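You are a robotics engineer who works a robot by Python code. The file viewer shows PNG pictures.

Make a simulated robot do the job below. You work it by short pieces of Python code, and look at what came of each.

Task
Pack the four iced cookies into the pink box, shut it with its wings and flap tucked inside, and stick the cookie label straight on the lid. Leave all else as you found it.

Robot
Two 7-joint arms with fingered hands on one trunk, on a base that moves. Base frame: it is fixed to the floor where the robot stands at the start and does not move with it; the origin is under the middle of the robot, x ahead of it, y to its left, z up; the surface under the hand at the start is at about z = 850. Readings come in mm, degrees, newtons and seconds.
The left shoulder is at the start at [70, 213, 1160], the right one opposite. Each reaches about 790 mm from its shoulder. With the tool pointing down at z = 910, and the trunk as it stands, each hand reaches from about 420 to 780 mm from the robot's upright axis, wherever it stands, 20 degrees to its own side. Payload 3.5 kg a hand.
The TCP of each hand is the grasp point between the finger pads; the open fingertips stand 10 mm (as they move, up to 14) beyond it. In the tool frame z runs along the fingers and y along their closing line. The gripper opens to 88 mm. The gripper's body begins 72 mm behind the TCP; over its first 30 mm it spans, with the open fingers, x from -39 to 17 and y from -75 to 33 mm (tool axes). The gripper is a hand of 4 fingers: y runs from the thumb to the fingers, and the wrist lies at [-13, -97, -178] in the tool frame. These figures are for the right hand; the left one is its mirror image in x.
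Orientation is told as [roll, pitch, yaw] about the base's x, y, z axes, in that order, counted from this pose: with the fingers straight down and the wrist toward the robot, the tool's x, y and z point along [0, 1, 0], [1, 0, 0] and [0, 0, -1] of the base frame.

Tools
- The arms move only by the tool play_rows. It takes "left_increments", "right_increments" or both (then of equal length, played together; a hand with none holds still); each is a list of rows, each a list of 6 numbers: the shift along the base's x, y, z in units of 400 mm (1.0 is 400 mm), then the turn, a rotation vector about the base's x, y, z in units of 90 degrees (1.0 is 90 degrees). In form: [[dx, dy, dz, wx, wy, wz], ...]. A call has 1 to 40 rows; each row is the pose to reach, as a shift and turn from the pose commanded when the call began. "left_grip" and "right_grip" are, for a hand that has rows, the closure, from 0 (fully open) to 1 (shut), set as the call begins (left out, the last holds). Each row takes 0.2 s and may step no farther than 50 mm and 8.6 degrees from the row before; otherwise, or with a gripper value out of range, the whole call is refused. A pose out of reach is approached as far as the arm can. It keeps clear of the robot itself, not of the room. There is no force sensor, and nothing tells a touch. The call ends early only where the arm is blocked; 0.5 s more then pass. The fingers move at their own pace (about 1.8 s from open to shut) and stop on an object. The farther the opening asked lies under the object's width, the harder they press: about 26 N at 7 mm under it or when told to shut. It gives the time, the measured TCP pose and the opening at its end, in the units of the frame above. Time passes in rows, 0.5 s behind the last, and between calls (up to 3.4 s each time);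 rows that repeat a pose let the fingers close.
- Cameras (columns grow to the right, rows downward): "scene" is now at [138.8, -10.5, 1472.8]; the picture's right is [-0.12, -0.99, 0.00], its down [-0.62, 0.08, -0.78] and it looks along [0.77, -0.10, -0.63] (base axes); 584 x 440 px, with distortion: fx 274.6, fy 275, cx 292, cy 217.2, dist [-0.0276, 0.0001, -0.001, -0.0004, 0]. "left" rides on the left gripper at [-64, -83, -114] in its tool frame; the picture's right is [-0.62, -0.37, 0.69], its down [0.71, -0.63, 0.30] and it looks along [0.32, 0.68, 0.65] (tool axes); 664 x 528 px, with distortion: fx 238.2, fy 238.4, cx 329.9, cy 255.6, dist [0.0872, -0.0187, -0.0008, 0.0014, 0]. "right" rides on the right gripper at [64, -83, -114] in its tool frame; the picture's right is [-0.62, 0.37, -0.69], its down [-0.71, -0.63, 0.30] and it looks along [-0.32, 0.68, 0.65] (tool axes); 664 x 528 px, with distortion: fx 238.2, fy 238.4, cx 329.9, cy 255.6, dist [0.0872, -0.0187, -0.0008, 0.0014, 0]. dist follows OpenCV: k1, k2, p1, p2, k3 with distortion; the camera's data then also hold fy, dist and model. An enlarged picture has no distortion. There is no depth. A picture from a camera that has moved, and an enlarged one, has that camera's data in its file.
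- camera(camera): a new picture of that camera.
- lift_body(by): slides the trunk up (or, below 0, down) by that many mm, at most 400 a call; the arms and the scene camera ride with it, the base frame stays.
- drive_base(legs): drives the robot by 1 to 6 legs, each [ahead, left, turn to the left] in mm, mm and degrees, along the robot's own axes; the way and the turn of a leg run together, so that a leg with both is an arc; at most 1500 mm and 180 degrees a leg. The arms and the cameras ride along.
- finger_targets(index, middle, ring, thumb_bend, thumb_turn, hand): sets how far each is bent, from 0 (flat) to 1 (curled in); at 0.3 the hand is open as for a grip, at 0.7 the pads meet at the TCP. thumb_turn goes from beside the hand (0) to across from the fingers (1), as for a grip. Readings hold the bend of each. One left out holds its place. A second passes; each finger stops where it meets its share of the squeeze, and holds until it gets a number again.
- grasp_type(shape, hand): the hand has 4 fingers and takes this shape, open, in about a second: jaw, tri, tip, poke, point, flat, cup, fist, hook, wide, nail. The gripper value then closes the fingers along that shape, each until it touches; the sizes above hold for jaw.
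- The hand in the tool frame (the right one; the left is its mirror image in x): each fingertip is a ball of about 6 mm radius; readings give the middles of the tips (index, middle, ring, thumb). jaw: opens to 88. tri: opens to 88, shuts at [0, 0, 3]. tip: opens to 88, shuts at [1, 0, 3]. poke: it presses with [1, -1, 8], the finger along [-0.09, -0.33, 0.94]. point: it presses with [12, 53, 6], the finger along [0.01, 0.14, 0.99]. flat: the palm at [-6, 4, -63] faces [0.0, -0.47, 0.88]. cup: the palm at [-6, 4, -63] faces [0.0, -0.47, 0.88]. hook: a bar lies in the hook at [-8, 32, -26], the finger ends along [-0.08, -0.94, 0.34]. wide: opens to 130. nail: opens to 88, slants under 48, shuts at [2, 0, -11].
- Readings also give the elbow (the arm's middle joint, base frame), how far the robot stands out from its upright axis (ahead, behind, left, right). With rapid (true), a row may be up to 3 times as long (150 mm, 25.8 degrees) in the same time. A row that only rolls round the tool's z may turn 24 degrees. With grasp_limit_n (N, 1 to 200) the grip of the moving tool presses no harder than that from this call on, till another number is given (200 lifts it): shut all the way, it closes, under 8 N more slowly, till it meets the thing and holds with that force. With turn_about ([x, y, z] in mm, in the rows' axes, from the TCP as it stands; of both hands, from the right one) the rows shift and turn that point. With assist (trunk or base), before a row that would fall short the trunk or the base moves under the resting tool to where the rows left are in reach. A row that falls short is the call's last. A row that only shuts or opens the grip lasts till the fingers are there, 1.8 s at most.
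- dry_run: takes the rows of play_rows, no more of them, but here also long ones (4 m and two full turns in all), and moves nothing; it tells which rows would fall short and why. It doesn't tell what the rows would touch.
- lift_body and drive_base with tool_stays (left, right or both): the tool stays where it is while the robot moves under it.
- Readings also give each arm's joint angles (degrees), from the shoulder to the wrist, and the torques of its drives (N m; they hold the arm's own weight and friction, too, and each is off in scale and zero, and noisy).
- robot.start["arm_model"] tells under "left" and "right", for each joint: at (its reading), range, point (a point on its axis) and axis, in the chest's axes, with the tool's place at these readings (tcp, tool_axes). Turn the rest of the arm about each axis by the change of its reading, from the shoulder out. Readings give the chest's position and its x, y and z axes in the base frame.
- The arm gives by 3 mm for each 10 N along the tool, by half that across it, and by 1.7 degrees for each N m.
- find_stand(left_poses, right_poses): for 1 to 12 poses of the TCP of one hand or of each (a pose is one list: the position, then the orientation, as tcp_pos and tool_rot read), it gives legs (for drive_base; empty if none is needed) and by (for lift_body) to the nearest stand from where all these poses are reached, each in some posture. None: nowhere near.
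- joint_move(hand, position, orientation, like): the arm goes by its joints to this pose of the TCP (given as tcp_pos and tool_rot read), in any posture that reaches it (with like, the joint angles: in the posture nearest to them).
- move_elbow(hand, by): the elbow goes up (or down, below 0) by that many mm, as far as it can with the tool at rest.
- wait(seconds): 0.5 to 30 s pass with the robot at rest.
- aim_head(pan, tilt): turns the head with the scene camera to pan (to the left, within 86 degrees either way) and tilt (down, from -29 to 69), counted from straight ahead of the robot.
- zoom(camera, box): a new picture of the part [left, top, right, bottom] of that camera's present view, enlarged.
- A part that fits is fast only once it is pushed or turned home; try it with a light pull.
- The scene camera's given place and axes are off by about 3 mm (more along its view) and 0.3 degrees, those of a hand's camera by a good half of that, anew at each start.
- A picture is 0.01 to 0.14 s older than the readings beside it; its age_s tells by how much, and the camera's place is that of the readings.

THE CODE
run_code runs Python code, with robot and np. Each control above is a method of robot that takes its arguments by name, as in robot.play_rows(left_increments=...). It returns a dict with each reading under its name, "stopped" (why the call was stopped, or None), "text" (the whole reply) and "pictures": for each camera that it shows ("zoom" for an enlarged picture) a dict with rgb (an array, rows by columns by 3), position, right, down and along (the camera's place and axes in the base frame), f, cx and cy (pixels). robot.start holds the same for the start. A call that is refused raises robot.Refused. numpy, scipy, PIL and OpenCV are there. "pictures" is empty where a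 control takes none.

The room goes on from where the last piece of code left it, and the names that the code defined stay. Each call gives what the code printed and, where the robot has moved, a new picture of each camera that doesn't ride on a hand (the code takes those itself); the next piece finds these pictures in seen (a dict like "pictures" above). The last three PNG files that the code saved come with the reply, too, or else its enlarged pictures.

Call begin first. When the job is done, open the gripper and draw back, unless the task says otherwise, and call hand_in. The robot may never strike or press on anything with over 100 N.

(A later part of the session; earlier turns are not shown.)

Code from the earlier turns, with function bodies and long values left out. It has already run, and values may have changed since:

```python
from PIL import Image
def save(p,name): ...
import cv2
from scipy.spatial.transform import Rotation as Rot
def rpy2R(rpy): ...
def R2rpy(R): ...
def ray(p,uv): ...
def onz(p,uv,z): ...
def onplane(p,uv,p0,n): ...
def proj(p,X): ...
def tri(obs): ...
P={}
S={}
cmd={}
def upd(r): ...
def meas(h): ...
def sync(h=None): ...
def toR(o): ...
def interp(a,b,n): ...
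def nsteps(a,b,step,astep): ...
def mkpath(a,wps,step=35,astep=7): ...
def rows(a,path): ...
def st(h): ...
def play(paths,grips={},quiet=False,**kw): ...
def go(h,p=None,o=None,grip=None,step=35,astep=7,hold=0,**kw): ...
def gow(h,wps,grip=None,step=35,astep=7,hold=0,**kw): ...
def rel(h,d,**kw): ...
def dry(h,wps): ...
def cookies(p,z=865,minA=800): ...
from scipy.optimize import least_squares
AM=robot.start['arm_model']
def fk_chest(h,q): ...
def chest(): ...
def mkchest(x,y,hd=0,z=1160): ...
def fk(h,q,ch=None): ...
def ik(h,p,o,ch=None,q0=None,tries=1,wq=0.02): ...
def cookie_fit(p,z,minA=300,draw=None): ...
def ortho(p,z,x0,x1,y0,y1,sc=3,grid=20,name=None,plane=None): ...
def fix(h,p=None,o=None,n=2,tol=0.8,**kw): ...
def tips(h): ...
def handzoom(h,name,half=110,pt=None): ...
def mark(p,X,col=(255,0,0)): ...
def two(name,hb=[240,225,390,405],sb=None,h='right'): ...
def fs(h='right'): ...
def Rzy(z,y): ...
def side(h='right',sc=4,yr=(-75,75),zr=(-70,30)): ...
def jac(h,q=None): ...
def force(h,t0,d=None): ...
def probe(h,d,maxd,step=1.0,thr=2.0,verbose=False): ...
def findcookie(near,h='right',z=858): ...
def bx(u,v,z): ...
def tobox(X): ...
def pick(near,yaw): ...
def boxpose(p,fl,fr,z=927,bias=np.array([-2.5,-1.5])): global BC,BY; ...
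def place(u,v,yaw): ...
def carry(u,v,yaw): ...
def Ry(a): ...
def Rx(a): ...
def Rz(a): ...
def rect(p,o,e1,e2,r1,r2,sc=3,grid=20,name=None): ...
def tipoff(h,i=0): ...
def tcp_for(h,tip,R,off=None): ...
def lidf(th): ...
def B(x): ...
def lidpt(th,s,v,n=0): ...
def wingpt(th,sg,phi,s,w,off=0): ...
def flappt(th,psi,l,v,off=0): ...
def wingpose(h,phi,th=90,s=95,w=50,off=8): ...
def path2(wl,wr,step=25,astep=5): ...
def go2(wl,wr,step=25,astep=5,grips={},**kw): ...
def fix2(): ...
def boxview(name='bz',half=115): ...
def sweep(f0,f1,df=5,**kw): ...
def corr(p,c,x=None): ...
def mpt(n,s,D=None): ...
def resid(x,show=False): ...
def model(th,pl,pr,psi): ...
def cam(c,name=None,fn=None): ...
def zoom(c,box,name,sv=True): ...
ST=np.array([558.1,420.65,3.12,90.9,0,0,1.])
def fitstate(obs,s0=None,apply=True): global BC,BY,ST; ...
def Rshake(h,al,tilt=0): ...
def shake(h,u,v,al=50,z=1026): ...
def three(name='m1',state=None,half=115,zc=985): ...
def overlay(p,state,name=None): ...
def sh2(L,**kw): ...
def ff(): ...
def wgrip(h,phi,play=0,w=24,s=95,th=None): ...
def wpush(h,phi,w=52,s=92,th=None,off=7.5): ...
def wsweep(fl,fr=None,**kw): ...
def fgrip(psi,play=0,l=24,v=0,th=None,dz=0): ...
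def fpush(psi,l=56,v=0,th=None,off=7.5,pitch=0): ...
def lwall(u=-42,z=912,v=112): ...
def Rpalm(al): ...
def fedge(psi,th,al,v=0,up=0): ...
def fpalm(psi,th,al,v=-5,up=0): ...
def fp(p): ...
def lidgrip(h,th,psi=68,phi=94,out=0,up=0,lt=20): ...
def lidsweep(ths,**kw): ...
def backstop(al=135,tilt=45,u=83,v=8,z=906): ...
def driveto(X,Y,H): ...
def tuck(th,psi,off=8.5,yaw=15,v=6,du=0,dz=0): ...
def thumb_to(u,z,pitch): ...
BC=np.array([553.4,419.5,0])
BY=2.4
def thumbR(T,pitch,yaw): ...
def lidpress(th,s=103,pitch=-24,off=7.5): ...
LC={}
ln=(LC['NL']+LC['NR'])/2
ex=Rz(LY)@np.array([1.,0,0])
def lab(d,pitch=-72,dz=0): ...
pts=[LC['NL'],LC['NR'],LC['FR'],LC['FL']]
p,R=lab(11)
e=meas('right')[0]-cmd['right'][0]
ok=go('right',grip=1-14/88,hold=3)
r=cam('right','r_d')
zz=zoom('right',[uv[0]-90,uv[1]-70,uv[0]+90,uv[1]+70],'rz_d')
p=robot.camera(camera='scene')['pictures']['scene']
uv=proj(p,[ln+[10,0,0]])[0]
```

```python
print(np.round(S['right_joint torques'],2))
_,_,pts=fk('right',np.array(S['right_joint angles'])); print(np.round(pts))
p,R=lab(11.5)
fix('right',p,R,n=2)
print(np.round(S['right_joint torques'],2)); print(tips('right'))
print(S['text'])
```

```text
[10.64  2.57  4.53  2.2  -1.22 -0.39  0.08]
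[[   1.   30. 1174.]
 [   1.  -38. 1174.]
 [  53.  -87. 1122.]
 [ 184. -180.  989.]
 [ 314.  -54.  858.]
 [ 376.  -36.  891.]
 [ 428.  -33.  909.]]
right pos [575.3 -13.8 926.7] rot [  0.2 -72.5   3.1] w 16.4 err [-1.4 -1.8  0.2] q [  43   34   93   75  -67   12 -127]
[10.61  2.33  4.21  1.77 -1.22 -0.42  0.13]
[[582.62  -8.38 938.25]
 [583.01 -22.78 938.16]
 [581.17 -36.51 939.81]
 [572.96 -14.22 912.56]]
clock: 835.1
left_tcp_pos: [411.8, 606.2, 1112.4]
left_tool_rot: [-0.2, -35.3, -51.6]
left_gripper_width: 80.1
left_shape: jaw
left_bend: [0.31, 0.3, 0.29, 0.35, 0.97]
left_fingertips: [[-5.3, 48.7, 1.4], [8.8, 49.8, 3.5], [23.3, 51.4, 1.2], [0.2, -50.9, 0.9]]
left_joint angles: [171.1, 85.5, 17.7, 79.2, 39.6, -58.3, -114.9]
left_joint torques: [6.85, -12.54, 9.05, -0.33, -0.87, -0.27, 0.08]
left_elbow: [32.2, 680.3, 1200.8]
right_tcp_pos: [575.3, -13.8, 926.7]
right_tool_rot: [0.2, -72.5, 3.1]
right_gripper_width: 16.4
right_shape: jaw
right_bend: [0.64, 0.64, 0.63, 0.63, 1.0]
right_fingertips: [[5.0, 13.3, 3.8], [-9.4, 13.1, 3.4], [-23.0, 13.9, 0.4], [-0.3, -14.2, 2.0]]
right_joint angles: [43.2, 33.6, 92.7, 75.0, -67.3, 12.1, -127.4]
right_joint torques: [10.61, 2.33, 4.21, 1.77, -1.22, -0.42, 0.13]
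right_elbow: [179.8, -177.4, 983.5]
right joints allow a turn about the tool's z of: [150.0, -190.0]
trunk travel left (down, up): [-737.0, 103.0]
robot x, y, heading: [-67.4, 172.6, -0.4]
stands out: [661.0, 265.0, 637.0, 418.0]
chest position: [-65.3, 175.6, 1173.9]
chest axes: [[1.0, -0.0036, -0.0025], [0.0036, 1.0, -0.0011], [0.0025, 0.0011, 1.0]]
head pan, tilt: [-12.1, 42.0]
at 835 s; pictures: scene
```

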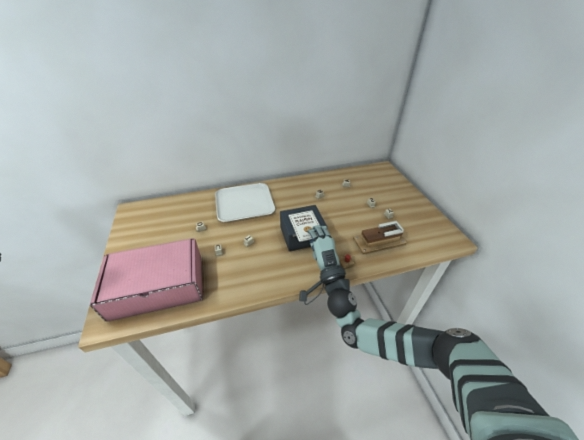

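```python
go('right',cmd['right'][0]+np.array([1.0,0.5,-0.5]),quiet=True)
ok=go('right',grip=1.0,hold=6,grasp_limit_n=12)
print(tips('right'), S['right_fingertips'], S['right_bend'])
r=cam('right','r_e')
uv=proj(r,[ln+ex*10])[0]
zz=zoom('right',[uv[0]-90,uv[1]-70,uv[0]+90,uv[1]+70],'rz_e')
p=robot.camera(camera='scene')['pictures']['scene']; uv=proj(p,[ln+[10,0,0]])[0]
z=zoom('scene',[uv[0]-55,uv[1]-42,uv[0]+55,uv[1]+42],'z_e')
```

```text
right pos [576.5 -13.  925.6] rot [ -0.3 -72.6   3.5] w 0.1 err [-1.2 -1.5 -0.4] q [  43   33   93   74  -67   12 -127]
[[580.76  -9.15 928.49]
 [581.01 -22.56 928.25]
 [578.37 -35.72 929.54]
 [576.97 -12.98 920.42]] [[3.6, 4.1, 3.4], [-9.8, 3.7, 3.0], [-22.8, 3.9, -0.6], [0.0, -4.8, 2.0]] [0.71, 0.71, 0.71, 0.69, 1.0]
at 841 s; pictures: scene, r_e.png, rz_e.png, z_e.png
```

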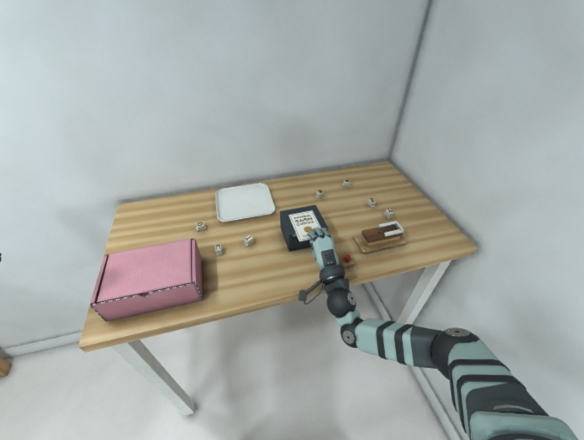

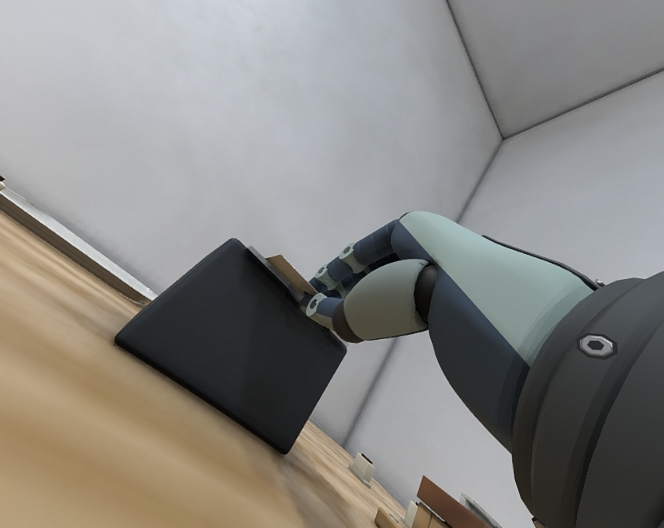

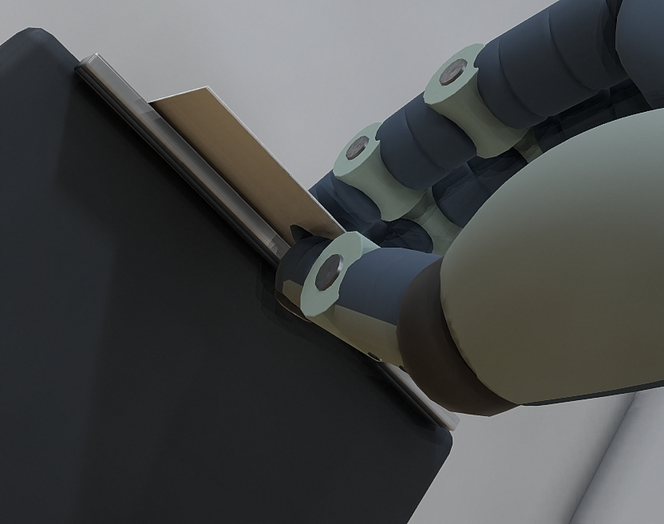

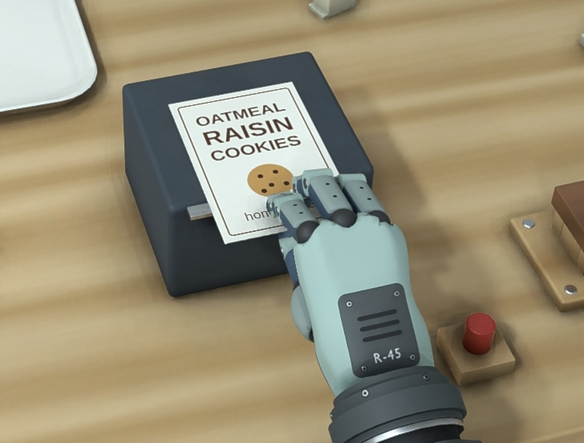

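```python
t0=np.array(S['right_joint torques']); p0=cmd['right'][0].copy()
for dz in [2,4,7,10]:
    ok=go('right',p0+np.array([-0.1*dz,0,dz]),quiet=True)
    print(dz,ok,S['right_tcp_pos'],np.round(force('right',t0),1))
    if not ok: break
r=cam('right','r_f')
uv=proj(r,[ln+ex*10])[0]
zz=zoom('right',[uv[0]-90,uv[1]-70,uv[0]+90,uv[1]+70],'rz_f')
p=robot.camera(camera='scene')['pictures']['scene']; uv=proj(p,[ln+[10,0,0]])[0]
z=zoom('scene',[uv[0]-55,uv[1]-42,uv[0]+55,uv[1]+42],'z_f')
```

```text
2 True [576.6, -13.0, 925.9] [-0.7 -0.5 -1.1]
4 True [577.8, -13.0, 929.5] [-1.7  0.1 -2.5]
7 True [578.3, -14.5, 931.9] [-1.6  0.1 -2.1]
10 True [576.1, -13.9, 935.3] [-1.8 -0.2 -2.3]
at 846 s; pictures: scene, r_f.png, rz_f.png, z_f.png
```

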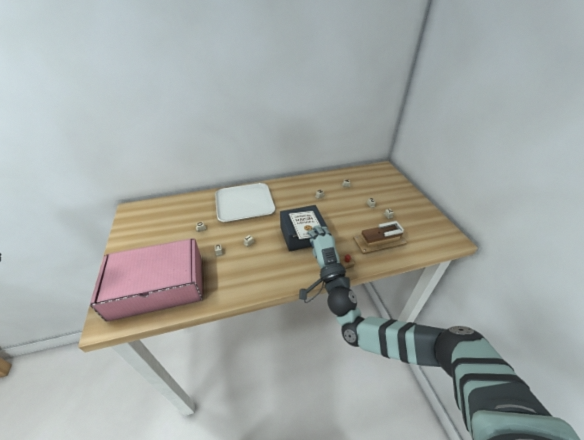

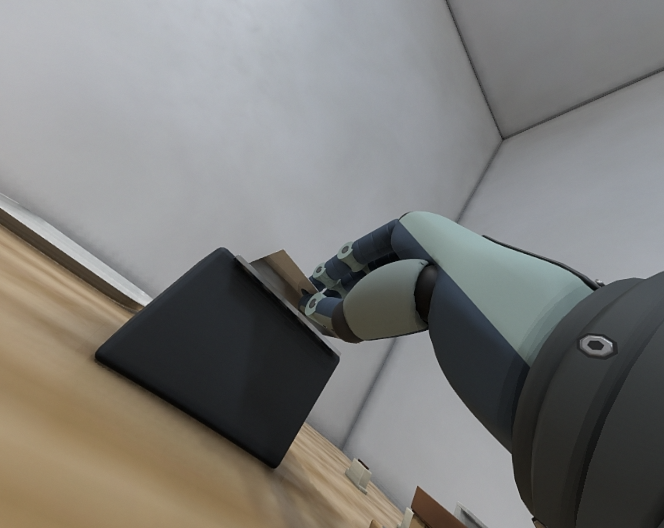

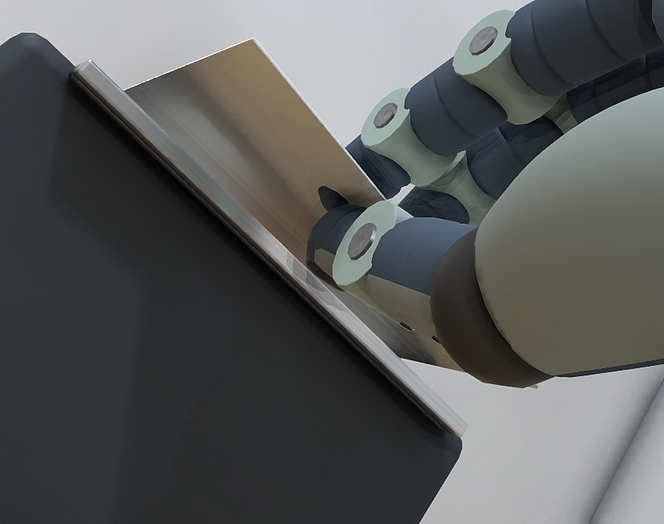

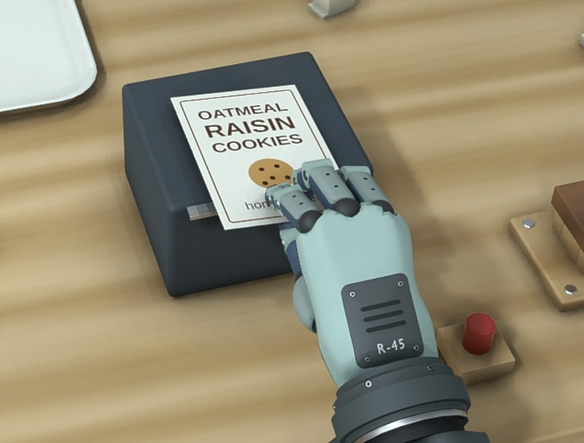

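```python
ok=go('right',p0+np.array([-3,0,40]),step=8)
ok=ok and go('right',p0+np.array([-10,0,90]),step=15)
r=cam('right','r_g')
uv=proj(r,[meas('right')[0]+ex*20])[0]
zz=zoom('right',[uv[0]-130,uv[1]-100,uv[0]+130,uv[1]+100],'rz_g')
p=robot.camera(camera='scene')['pictures']['scene']; uv=proj(p,[meas('right')[0]+[30,0,-30]])[0]
z=zoom('scene',[uv[0]-65,uv[1]-50,uv[0]+65,uv[1]+50],'z_g')
print(S['right_fingertips'])
```

```text
right pos [574.1 -13.9 965.8] rot [  0.2 -72.4   3.3] w 0.1 err [-0.6 -2.4 -0.2] q [  47   38   92   84  -66   17 -131]
right pos [ 569.7  -13.4 1015.2] rot [  0.2 -72.5   3.3] w 0.2 err [ 2.  -1.9 -0.8] q [  52   43   92   95  -65   23 -135]
[[3.7, 4.5, 2.7], [-8.3, 2.1, 2.5], [-21.7, 0.1, -1.0], [1.0, -5.3, 1.6]]
at 852 s; pictures: scene, r_g.png, rz_g.png, z_g.png
```

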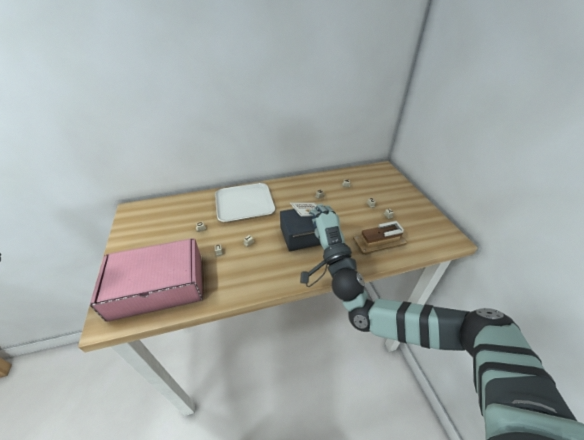

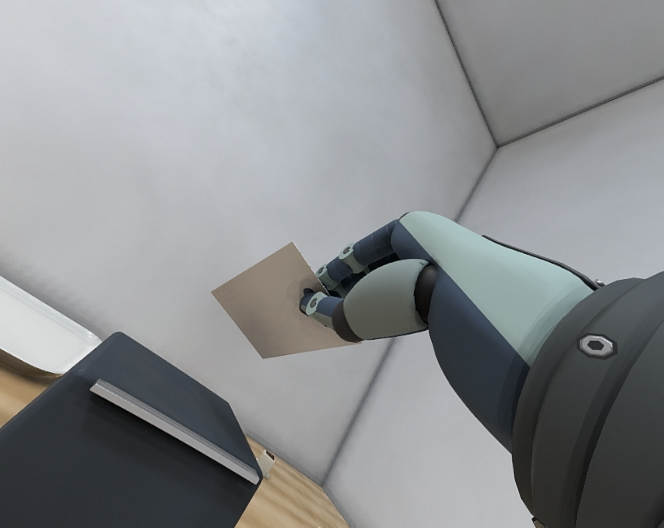

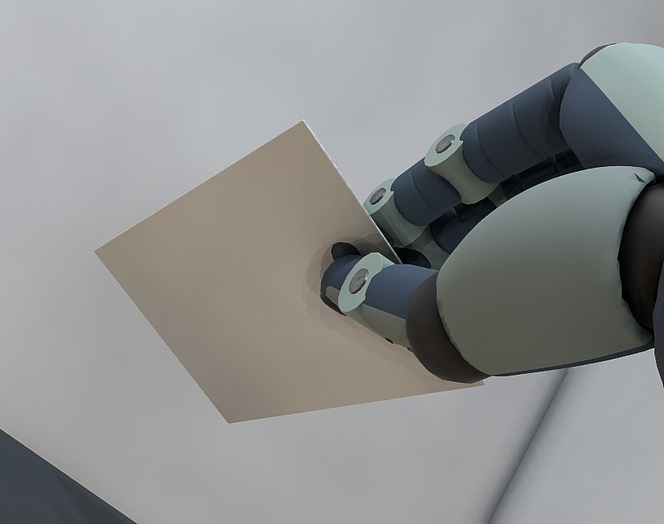

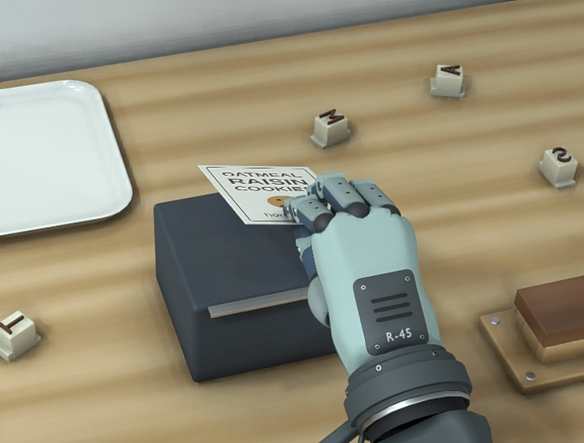

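```python
LW,LL=76.2,114.3
LP={'NL':np.array([-LL/2,LW/2,0]),'NR':np.array([-LL/2,-LW/2,0]),'FL':np.array([LL/2,LW/2,0]),'FR':np.array([LL/2,-LW/2,0])}
def fitlabel(obs,c0,R0):
    def f(x):
        R=Rot.from_rotvec(x[3:]).as_matrix()@R0; out=[]
        for n,d in obs.items():
            for k,uv in d.items():
                out+=list((proj(P[n],[x[:3]+R@LP[k]])[0]-np.array(uv))*P[n].get('wt',1.0))
        return np.array(out)
    s=least_squares(f,np.r_[c0,0,0,0],x_scale=[1,1,1,.02,.02,.02])
    R=Rot.from_rotvec(s.x[3:]).as_matrix()@R0
    print('res',np.round(s.fun,1)); return s.x[:3],R
p,Rt=meas('right')
P['z_g']['wt']=0.5
c,R=fitlabel({'rz_g':{'NL':(303.5,119.5),'FL':(94.5,251),'FR':(229,423),'NR':(484,385)},'z_g':{'FL':(196.5,165),'NL':(245.5,224)}},p+[45,0,-15],Ry(20))
print(c,Rot.from_matrix(R).as_euler('xyz',degrees=True))
for k in LP: print(k,(c+R@LP[k]).round(1))
c1,R1=fitlabel({'rz_g':{'NL':(303.5,119.5),'FL':(94.5,251),'FR':(229,423),'NR':(484,385)}},c,R)
print(c1,Rot.from_matrix(R1).as_euler('xyz',degrees=True))
print('tips in label frame',((tips('right')-c)@R).round(1))
```

```text
res [-0.4  0.1 -0.4 -0.5 -0.1  0.2  0.5  0.   1.  -1.   0.4 -0.6]
[612.07 -11.02 998.54] [11.65 20.61  2.77]
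NL [ 559.5   23.8 1025.9]
NR [ 557.7  -51.  1011.4]
FL [666.4  29.  985.6]
FR [664.6 -45.8 971.2]
res [-0.1  0.2  0.  -0.4 -0.1  0.3  0.2 -0.2]
[612.36 -11.13 998.62] [11.74 20.65  2.76]
tips in label frame [[-43.2   4.4   4.5]
 [-43.1  -7.8   4.6]
 [-46.3 -21.4   5.2]
 [-43.7  -0.3  -4.6]]
at 852 s; pictures: none, as the robot has not moved
```

```python
p,Rt=meas('right')
Lh_c=Rt.T@(c1-p); Lh_R=Rt.T@R1      # label in the hand
print(Lh_c, Rot.from_matrix(Lh_R).as_euler('xyz',degrees=True))
def hand_for(far,theta,yaw,roll=0):
    Rl=Rz(yaw)@Ry(theta)@Rx(roll); cl=np.array(far,float)-Rl@np.array([LL/2,0,0])
    Rh=Rl@Lh_R.T; return cl-Rh@Lh_c,Rh
far=bx(5+LL/2,0,931)
for th in [20.6,15,10]:
    ph,Rh=hand_for(far,th,BY); print(th,ph.round(1),np.round(R2rpy(Rh),1),'cam',(ph+Rh@[64,-83,-114]).round())
print(AM['right']['range'],AM['left']['range'])
qr=np.array(S['right_joint angles'])
for bxy in [(-60,520),(-90,520),(-60,560),(-90,560),(-110,540)]:
  for cz in [1170,1100]:
    ch=mkchest(bxy[0],bxy[1],0,cz)
    out=[]
    ph,Rh=hand_for(far,18,BY)
    q,e=ik('right',ph,Rh,ch,qr); out.append(('R',np.round(q).astype(int).tolist(),round(e,1)))
    for yw in [-55,-75]:
        q,e=ik('left',far+[-8,0,8],[0,-30,yw],ch,np.array([110,60,60,80,0,0,-90.]),tries=4); out.append((yw,np.round(q).astype(int).tolist(),round(e,1)))
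    print(bxy,cz,out)
```

```text
[-0.35 -2.97 45.73] [  24.61  -86.77 -102.69]
20.6 [516.2 418.  967.7] [-32.  -69.   38.3] cam [376. 453. 913.]
15 [513.1 417.8 958.1] [-43.3 -73.3  49. ] cam [379. 453. 890.]
10 [511.1 417.7 949.4] [-58.6 -76.3  63.9] cam [383. 454. 870.]
[[-66.0, 170.0], [-23.0, 147.0], [-147.0, 147.0], [2.0, 144.0], [-84.0, 84.0], [-115.0, 115.0], [-172.0, 172.0]] [[-66.0, 170.0], [-23.0, 147.0], [-147.0, 147.0], [2.0, 144.0], [-84.0, 84.0], [-115.0, 115.0], [-172.0, 172.0]]
(-60, 520) 1170 [('R', [45, 34, 85, 97, -74, 15, -155], np.float64(0.0)), (-55, [87, 8, 67, 56, 0, -9, -82], np.float64(0.0)), (-75, [80, -8, 68, 12, 0, -52, -91], np.float64(2.2))]
(-60, 520) 1100 [('R', [51, 38, 88, 109, -71, 22, -161], np.float64(0.0)), (-55, [96, 11, 68, 61, 6, -9, -77], np.float64(0.0)), (-75, [90, 0, 67, 30, 1, -46, -84], np.float64(0.1))]
(-90, 520) 1170 [('R', [48, 32, 86, 90, -70, 15, -149], np.float64(0.0)), (-55, [84, 1, 67, 38, 1, -19, -82], np.float64(0.0)), (-75, [80, -8, 68, 11, 0, -49, -91], np.float64(23.6))]
(-90, 520) 1100 [('R', [54, 37, 88, 102, -67, 23, -155], np.float64(0.0)), (-55, [94, 4, 68, 46, 6, -17, -78], np.float64(0.0)), (-75, [87, -8, 66, 11, 0, -53, -84], np.float64(15.6))]
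(-60, 560) 1170 [('R', [45, 41, 85, 99, -73, 13, -151], np.float64(0.0)), (-55, [86, 1, 67, 49, 2, -9, -81], np.float64(0.0)), (-75, [79, -12, 67, 11, 0, -48, -89], np.float64(10.3))]
(-60, 560) 1100 [('R', [51, 46, 88, 111, -68, 20, -156], np.float64(0.0)), (-55, [95, 4, 69, 55, 7, -9, -76], np.float64(0.0)), (-75, [87, -12, 65, 12, 0, -52, -82], np.float64(2.2))]
(-90, 560) 1170 [('R', [48, 38, 86, 91, -69, 13, -145], np.float64(0.0)), (-55, [82, -9, 66, 24, 2, -22, -80], np.float64(0.1)), (-75, [80, -12, 68, 11, 0, -44, -90], np.float64(31.7))]
(-90, 560) 1100 [('R', [54, 44, 88, 104, -64, 21, -150], np.float64(0.0)), (-55, [92, -4, 67, 37, 6, -19, -76], np.float64(0.0)), (-75, [87, -12, 66, 11, 0, -48, -83], np.float64(23.6))]
(-110, 540) 1170 [('R', [49, 34, 86, 86, -67, 14, -144], np.float64(0.0)), (-55, [80, -13, 65, 11, 0, -30, -80], np.float64(6.8)), (-75, [80, -10, 68, 11, 0, -44, -91], np.float64(41.9))]
(-110, 540) 1100 [('R', [55, 39, 89, 98, -63, 22, -148], np.float64(0.0)), (-55, [90, -8, 64, 22, 4, -29, -75], np.float64(0.1)), (-75, [86, -10, 66, 11, 0, -48, -84], np.float64(33.8))]
at 852 s; pictures: none, as the robot has not moved
```

```python
p,Rt=meas('right')
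ok=go('right',np.array([555,-13,1075.]),cmd['right'][1],step=15)
assert ok
r=dry('left',[([460,470,1130],[0,-30,-55]),([490,330,1130],[0,-30,-58])])
ok=gow('left',[([460,470,1130],[0,-30,-55]),([490,330,1130],[0,-30,-58])])
assert ok
upd(robot.grasp_type(shape='poke',hand='left')); 
print(S['left_fingertips'],S['left_shape'],S['stands out'])
r=cam('right','r_h')
```

```text
right pos [ 554.2  -16.2 1075.3] rot [  0.2 -72.5   3.3] w 0.1 err [-0.8 -3.2  0.3] q [  56   48   94  107  -62   30 -140]
every row is in reach
left fingertips at the last pose, as now bent (base frame): [[509.0, 290.0, 1152.0], [521.0, 296.0, 1152.0], [533.0, 304.0, 1155.0], [467.0, 367.0, 1103.0]]
left pos [ 491.3  329.1 1130.5] rot [  0.1 -29.9 -57.7] w 80.1 err [ 1.3 -0.9  0.5] q [134  56  44 101   5 -26 -77]
[[-1.5, 7.3, 3.8], [6.9, -1.8, -35.6], [20.9, -6.2, -43.0], [-9.5, 2.2, -30.7]] poke [638.0, 265.0, 523.0, 479.0]
at 860 s; pictures: scene, r_h.png
```

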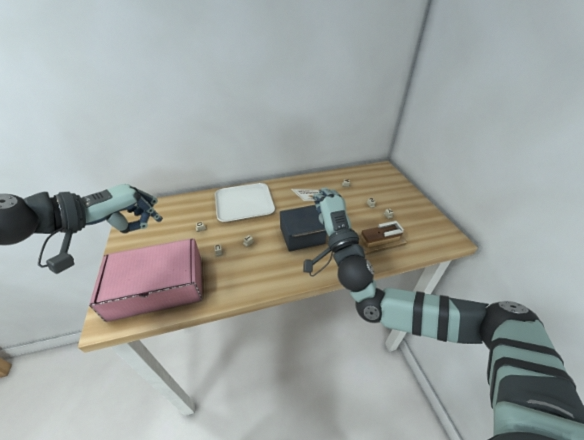

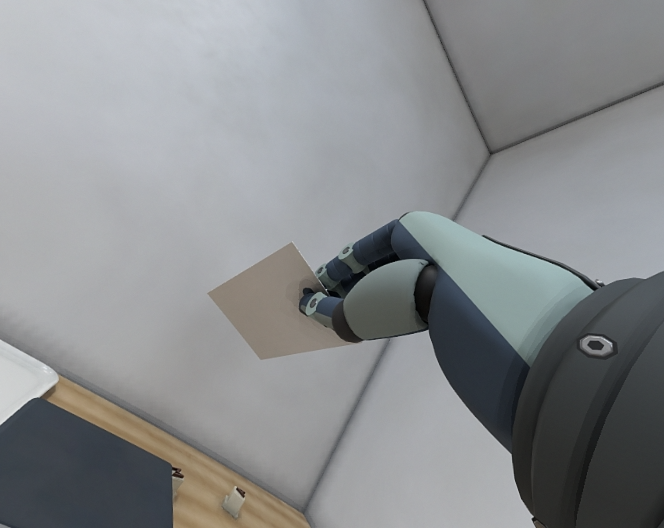

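```python
driveto(-50,515,0)
r=upd(robot.lift_body(by=-40)); print(r['stopped']); sync()
upd(robot.aim_head(pan=-10,tilt=42))
st('right'); st('left'); print(S['chest position'])
three('n1',state=None,half=95,zc=940)
print(BC,BY,ST)
```

```text
None [-52.0, 512.2, -0.2]
None
right pos [ 571.2  323.  1034.3] rot [  0.3 -72.5   3.1] w 0.1 err [0.8 2.  0. ] q [  56   48   95  107  -62   29 -140]
left pos [ 506.   666.7 1089.3] rot [  0.1 -29.9 -57.7] w 0.2 err [ 0.2 -0.2 -0.9] q [134  56  44 101   5 -26 -77]
[-49.8, 512.6, 1134.8]
[550.25 419.96   0.  ] 3.125127208855759 [550.25 419.96   3.13  24.74  89.    89.   105.  ]
at 865 s; pictures: scene, n1S.png, n1L.png, n1R.png
```

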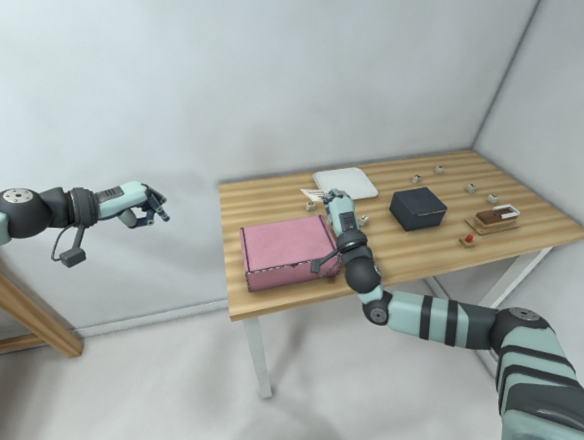

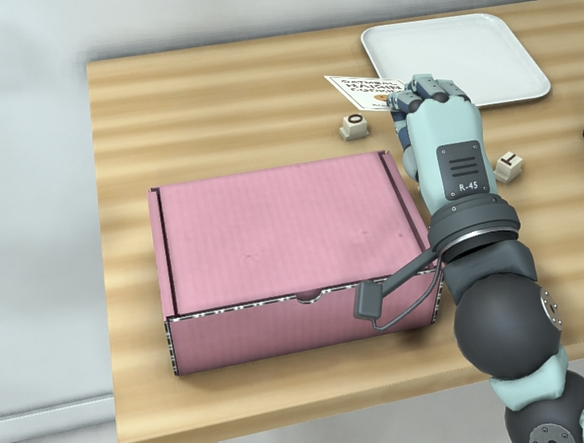

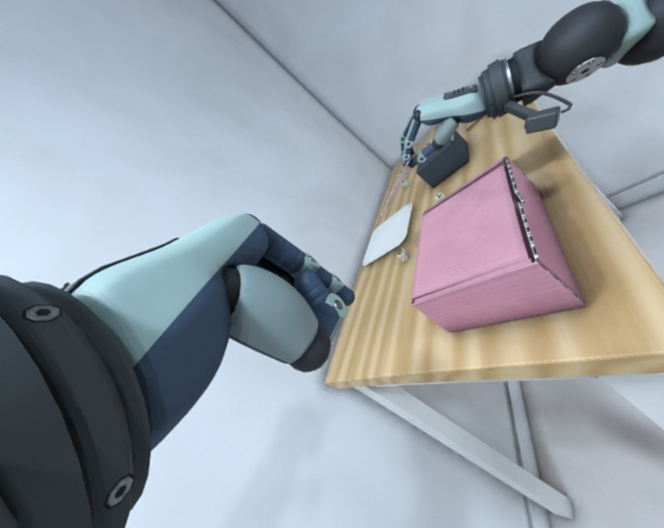

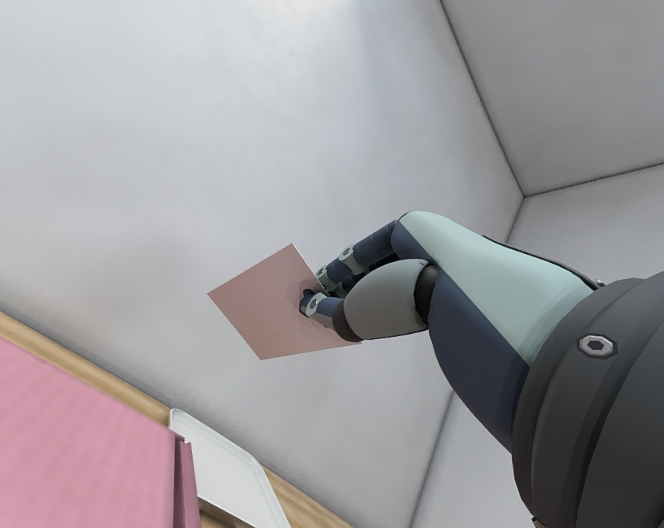

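```python
a=zoom('scene',[232,205,352,296],'b_s')
b=zoom('left',[390,145,610,340],'b_l')
c_=zoom('right',[190,225,380,375],'b_r')
for n in ['b_s','b_l']:
    print(n,{k:proj(P[n],[mpt(k,np.r_[ST[:3],-2,89,89,105])])[0].round(1).tolist() for k in ['FL','FR','FLb','FRb','BL','BR','lidL','lidR']})
```

```text
b_s {'FL': [65.7, 326.6], 'FR': [528.9, 239.1], 'FLb': [83.1, 421.2], 'FRb': [510.8, 335.0], 'BL': [36.1, 112.1], 'BR': [437.2, 47.8], 'lidL': [92.1, 328.1], 'lidR': [505.2, 249.8]}
b_l {'FL': [424.2, 311.4], 'FR': [348.1, 39.3], 'FLb': [543.5, 424.7], 'FRb': [427.6, 123.6], 'BL': [118.0, 424.9], 'BR': [149.3, 177.6], 'lidL': [425.7, 297.1], 'lidR': [355.8, 54.0]}
at 865 s; pictures: b_s.png, b_l.png, b_r.png
```

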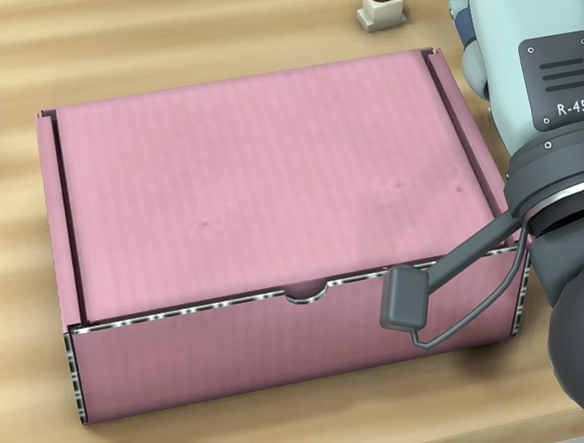

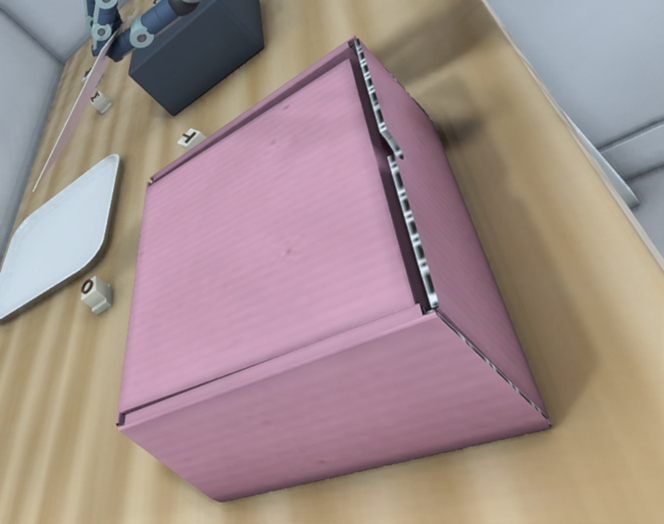

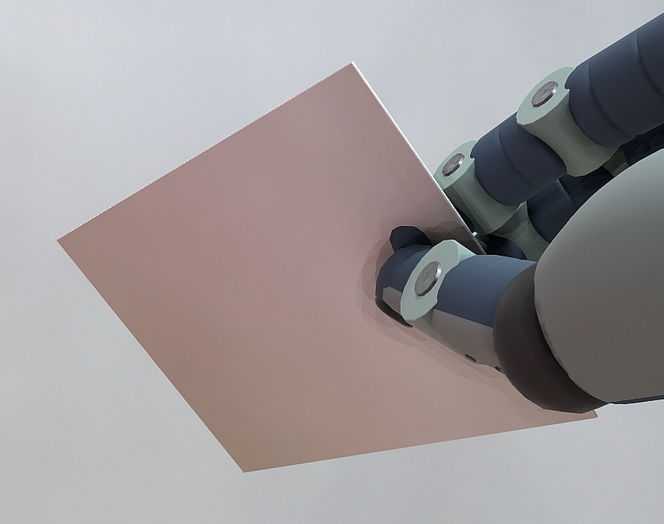

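```python
fitstate({'b_s':{'FL':(66,329),'FLb':(83,423),'FRb':(513,336),'BL':(37,112),'BR':(439,48)},'b_l':{'FL':(436,310),'FR':(357,38),'FLb':(551,426),'BL':(117,427),'BR':(148,181)}},np.r_[ST[:3],-2,89,89,105])
cs={'BL':((55,109),(121,413)),'BR':((421,50),(152,184)),'FL':((88,322),(416,303)),'FR':((499,247),(349,59))}
for k,(u1,u2) in cs.items():
    o1,d1=ray(P['b_s'],u1); o2,d2=ray(P['b_l'],u2)
    A=np.c_[d1,-d2]; t=np.linalg.lstsq(A,o2-o1,rcond=None)[0]; X1=o1+t[0]*d1; X2=o2+t[1]*d2
    print(k,((X1+X2)/2).round(1),np.linalg.norm(X1-X2).round(1),np.round(tobox((X1+X2)/2),1), 'scene only',np.round(tobox(onz(P['b_s'],u1,931 if k[0]=='B' else 926)),1))
p,Rt=meas('right')
c1,R1=fitlabel({'b_r':{'NL':(353,62),'FL':(56.5,239),'FR':(244,472),'NR':(598,417)}},p+Rt@Lh_c,Rt@Lh_R)
print(c1,Rot.from_matrix(R1).as_euler('xyz',degrees=True))
Lh_c=Rt.T@(c1-p); Lh_R=Rt.T@R1; print(Lh_c)
print(proj(P['S'],[c1+R1@LP[k] for k in LP]), proj(P['b_l'],[c1+R1@LP[k] for k in LP]))
```

```text
state x,y,yaw,lid,wingL,wingR,flap [549.  420.3   3.2  -2.   89.   89.  105. ] res [0.3 0.3 1.1 1.3 1.3 2.1 3.5 1.  2.  3.4]
BL [622.2 529.7 927.7] 0.7 [ 79.3 105.2] scene only [ 76.3 105.1]
BR [630.  318.4 930.3] 2.7 [  75.2 -106.2] scene only [  76.4 -106.3]
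FL [476.  521.5 925.5] 0.2 [-67.2 105.2] scene only [-67.5 105.2]
FR [486.9 314.5 925.3] 1.5 [ -67.9 -102.1] scene only [ -69.3 -101.5]
res [ 0.  -0.1  0.   0.2 -0.1 -0.2 -0.   0.1]
[ 614.21  324.71 1017.13] [11.12 21.69  3.88]
[-0.86 -3.44 46.2 ]
[[360.54 108.88]
 [448.13 112.07]
 [324.1   74.95]
 [400.58  78.55]] [[101.31  47.37]
 [134.14   6.33]
 [ 32.37 189.39]
 [ 66.11 142.1 ]]
at 865 s; pictures: none, as the robot has not moved
```

```python
UC=4.0
def lidz(u): return 930.3-(75-u)*5.0/143
far=bx(UC+LL/2,0,lidz(UC+LL/2))
ph,Rh=hand_for(far+[0,0,55],20,BY); ph2,_=hand_for(far+[0,0,30],20,BY)
print(ph,ph2,np.round(R2rpy(Rh),1))
r=dry('right',[(ph,Rh),(ph2,Rh),hand_for(far,20,BY),hand_for(far,13,BY)])
ok=gow('right',[(ph,Rh),(ph2,Rh)],step=15,astep=3)
assert ok
fix('right',n=1)
ok=gow('left',[([590,580,1040],[0,-30,-60]),([600,520,985],[0,-30,-62])])
three('n2',state=None,half=80,zc=950)
```

```text
[ 512.81  419.43 1020.04] [512.81 419.43 995.04] [-33.4 -71.   38.5]
every row is in reach
right fingertips at the last pose, as now bent (base frame): [[512.0, 425.0, 956.0], [512.0, 412.0, 956.0], [511.0, 398.0, 957.0], [510.0, 420.0, 948.0]]
right pos [513.8 421.8 994.5] rot [-33.1 -71.   38. ] w 0.1 err [ 1.   2.4 -0.5] q [  49   35   88  112  -74   24 -167]
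right pos [512.8 419.6 994.3] rot [-32.9 -70.9  38.4] w 0.1 err [-0.   0.2 -0.7] q [  50   36   88  112  -74   24 -167]
left pos [598.9 521.  985.4] rot [  0.  -29.9 -62.1] w 0.2 err [-1.1  1.   0.4] q [106  24  52  71 -10 -22 -73]
at 870 s; pictures: scene, n2S.png, n2L.png, n2R.png
```

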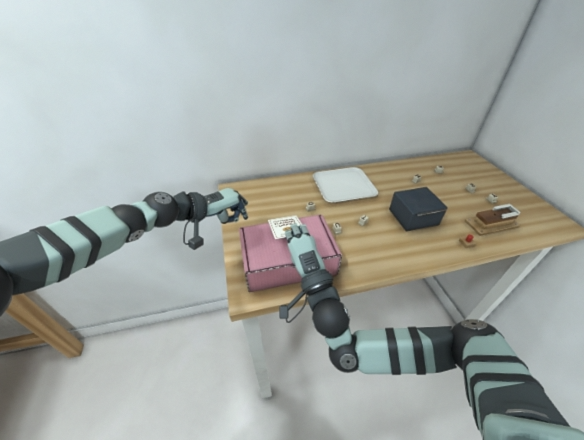

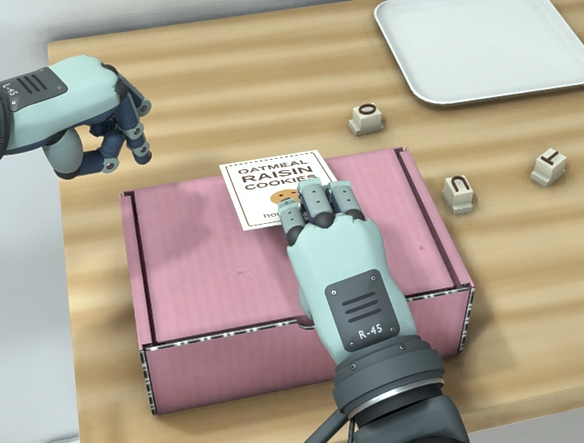

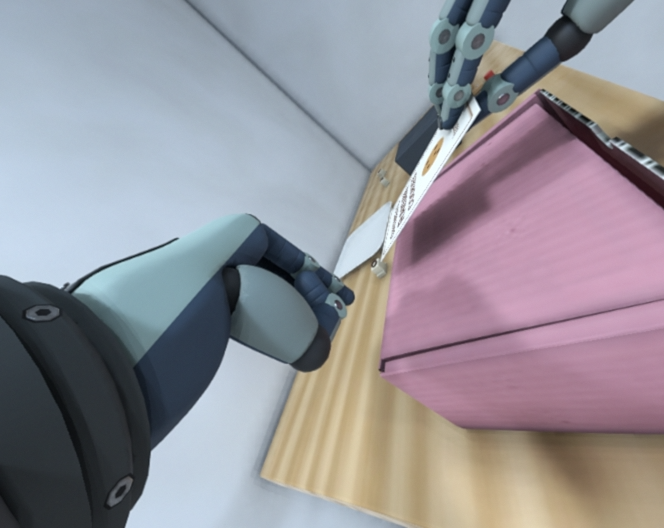

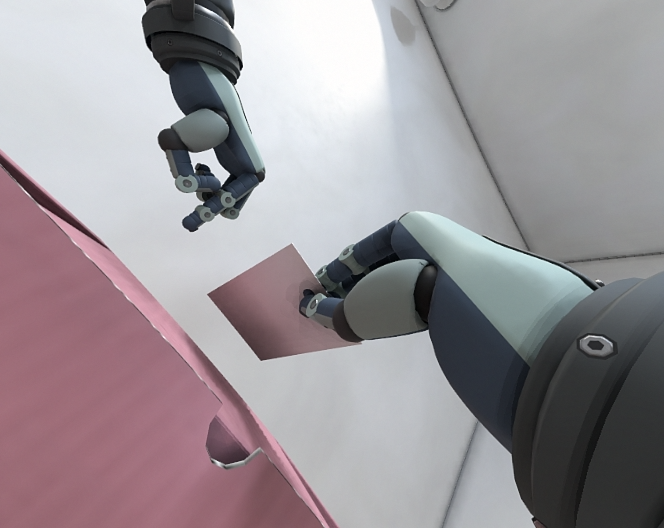

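```python
a=zoom('scene',[232,195,352,286],'d_s')
b=zoom('left',[360,10,664,290],'d_l')
c_=zoom('right',[190,225,380,375],'d_r',False)
# side view on the plane v=0
def sideview(p,name,u0=-130,u1=90,z0=900,z1=1030,sc=3,v=0):
    U,Z=np.meshgrid(np.arange(u0,u1,1/sc),np.arange(z1,z0,-1/sc))
    X=np.array([bx(0,v,0)])+np.outer(U.ravel(),Rz(BY)[:,0]); X[:,2]=Z.ravel()
    uv=proj(p,X).astype(np.float32)
    im=cv2.remap(p['rgb'],uv[:,0].reshape(U.shape),uv[:,1].reshape(U.shape),cv2.INTER_LINEAR)
    for u in range(u0,u1,10):
        x=int((u-u0)*sc); im[:, x]=im[:, x]*0.7; 
        if u%20==0: cv2.putText(im,str(u),(x+1,10),0,0.33,(255,0,0),1)
    for z in range(z0+10,z1,10):
        y=int((z1-z)*sc); im[y]=im[y]*0.7; cv2.putText(im,str(z),(1,y-1),0,0.33,(255,0,0),1)
    Image.fromarray(im).save(name+'.png')
sideview(P['L'],'d_side')
print(P['L']['position'])
```

```text
[ 482.08  605.66 1040.61]
at 870 s; pictures: d_s.png, d_l.png, d_side.png
```

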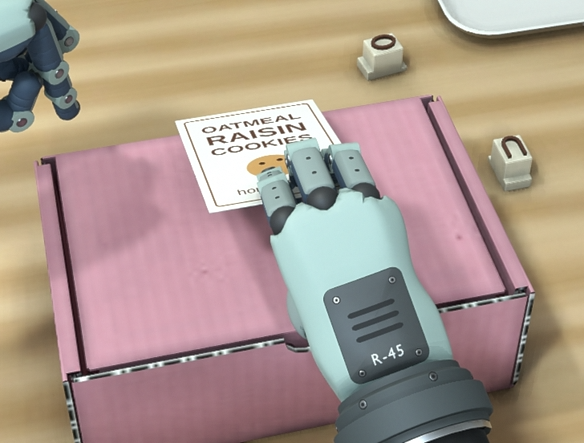

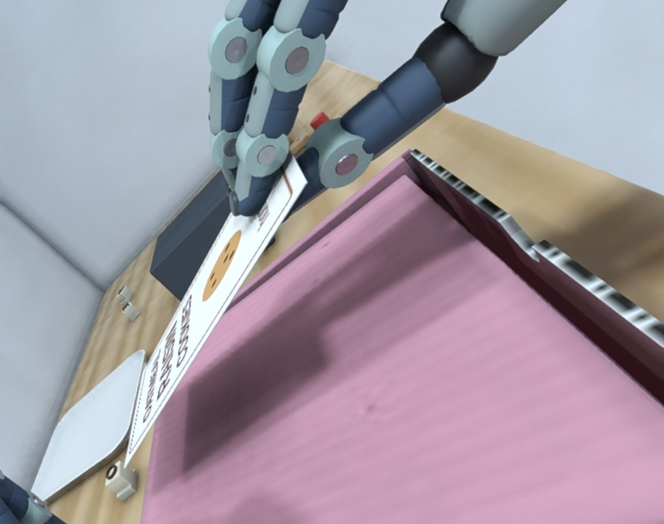

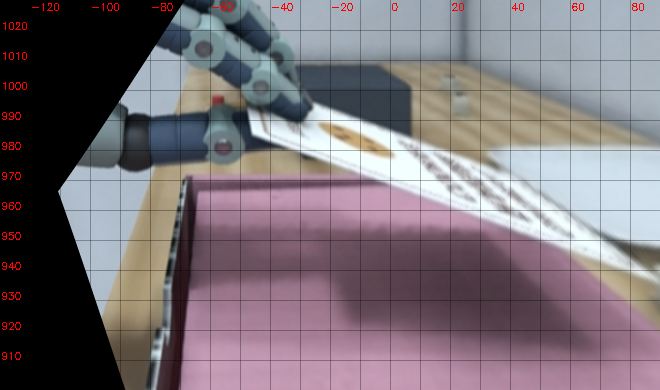

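```python
save(P['d_r'],'d_r.png')
p,Rt=meas('right')
c2,R2=fitlabel({'d_s':{'FL':(175.5,121),'FR':(313,99.5),'NL':(209.5,212)},'d_l':{'NL':(306.5,182),'FL':(125,466)},'d_r':{'NL':(353,62),'FL':(56.5,241),'FR':(244,473),'NR':(598,417)}},p+Rt@Lh_c,Rt@Lh_R)
print(c2,np.round(tobox(c2),1),Rot.from_matrix(R2).as_euler('xyz',degrees=True))
for k in LP: print(k,np.round(tobox(c2+R2@LP[k]),1))
print('pred',p+Rt@Lh_c,Rot.from_matrix(Rt@Lh_R).as_euler('xyz',degrees=True))
for k,uv,z in [('BL',(56,156),930),('BR',(420,97),930),('FL',(86,369),925.3),('FR',(505,293),925.3)]: print(k,np.round(tobox(onz(P['d_s'],uv,z)),1))
for k,uv in [('FL',(175.5,121)),('FR',(313,99.5))]: print(k,np.round(tobox(onz(P['d_s'],uv,(c2+R2@LP[k])[2])),1))
```

```text
res [-1.2  0.5 -1.  -0.6 -0.   2.1 -2.8 -2.8 -2.5 -0.1 -2.4 -0.  -1.9  0.2  0.8  0.4  2.   1.3]
[554.62 422.14 978.4 ] [5.7 1.6] [-0.29 19.96  3.24]
NL [-48.1  39.6]
NR [-47.9 -36.6]
FL [59.4 39.7]
FR [ 59.6 -36.5]
pred [556.37 420.52 978.89] [ 0.14 20.05  3.44]
BL [ 77.7 104.3]
BR [  78.1 -106.2]
FL [-66.2 105.8]
FR [ -68.3 -104.9]
FL [59.6 39. ]
FR [ 59.  -36.9]
at 870 s; pictures: d_r.png
```

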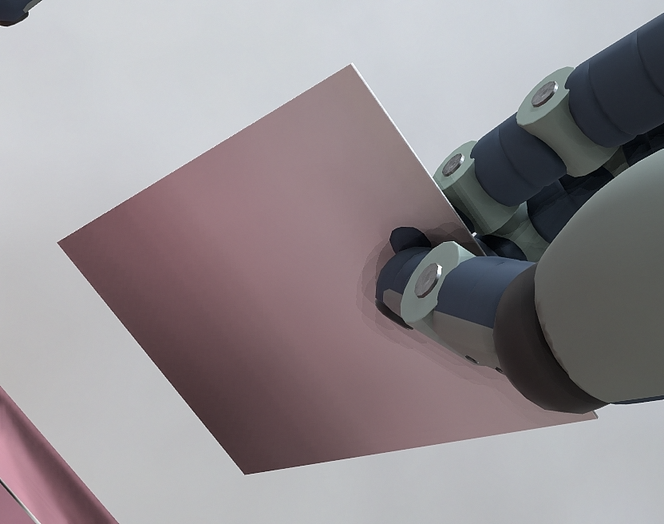

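```python
p,Rt=meas('right')
Lh_c=Rt.T@(c2-p); Lh_R=Rt.T@R2
UC=5.2
far=bx(UC+LL/2,-0.3,lidz(UC+LL/2))
ok=gow('right',[hand_for(far+[0,0,20],16,BY),hand_for(far+[0,0,7],15,BY)],step=6,astep=2)
assert ok
fix('right',n=2)
p,Rt=meas('right'); c3=p+Rt@Lh_c; R3=Rt@Lh_R
print(Rot.from_matrix(R3).as_euler('xyz',degrees=True),[(k,np.round(tobox(c3+R3@LP[k]),1),round((c3+R3@LP[k])[2],1)) for k in LP])
three('n3',state=None,half=60,zc=940)
sideview(P['L'],'n3side')
```

```text
right pos [512.  415.8 964.2] rot [-43.1 -74.8  48.3] w 0.1 err [-1.1 -1.5  0. ] q [  43   34   89  104  -75   12 -163]
right pos [513.2 417.4 964.4] rot [-42.9 -74.8  47.6] w 0.1 err [0.1 0.1 0.2] q [  43   34   89  103  -75   12 -163]
[-0.1  15.19  3.13] [('NL', array([-47.9,  37.9]), np.float64(966.7)), ('NR', array([-47.9, -38.3]), np.float64(966.8)), ('FL', array([62.4, 37.8]), np.float64(936.7)), ('FR', array([ 62.4, -38.4]), np.float64(936.8))]
at 873 s; pictures: scene, n3L.png, n3R.png, n3side.png
```

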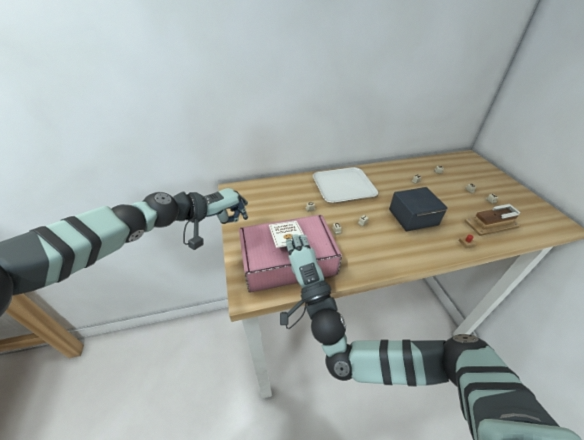

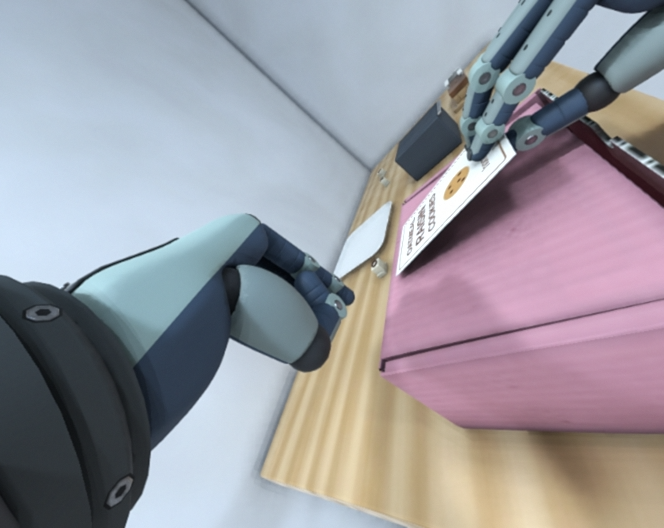

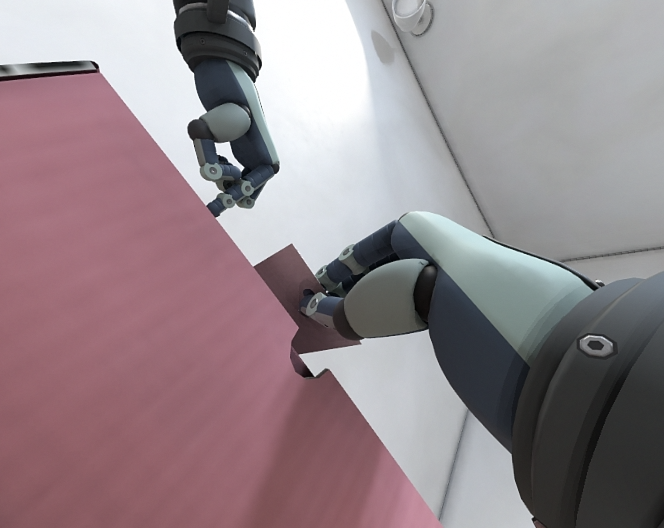

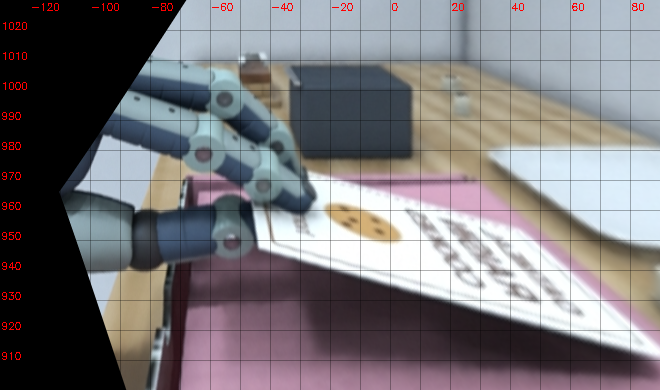

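```python
p0=cmd['right'][0].copy()
for dz in [3,6,8.5]:
    ok=go('right',p0-[0,0,dz],quiet=True); p,Rt=meas('right'); c3=p+Rt@Lh_c; R3=Rt@Lh_R
    print(dz,ok,p,Rot.from_matrix(R3).as_euler('xyz',degrees=True),[(k,np.round(tobox(c3+R3@LP[k]),1),round((c3+R3@LP[k])[2],1)) for k in ['FL','FR']])
a=zoom('scene',[232,195,352,286],'e_s')
b=zoom('left',[370,70,620,300],'e_l')
c_=zoom('right',[190,225,380,375],'e_r')
```

```text
3 True [512.5 417.3 961.7] [-0.1  15.19  3.13] [('FL', array([61.7, 37.7]), np.float64(934.0)), ('FR', array([ 61.7, -38.5]), np.float64(934.1))]
6 True [512.2 417.6 958.1] [-0.1  15.19  3.13] [('FL', array([61.5, 38. ]), np.float64(930.4)), ('FR', array([ 61.4, -38.2]), np.float64(930.5))]
8.5 True [513.3 418.  957.5] [-0.19 15.25  3.11] [('FL', array([62.5, 38.3]), np.float64(929.7)), ('FR', array([ 62.5, -37.8]), np.float64(929.9))]
at 875 s; pictures: scene, e_s.png, e_l.png, e_r.png
```

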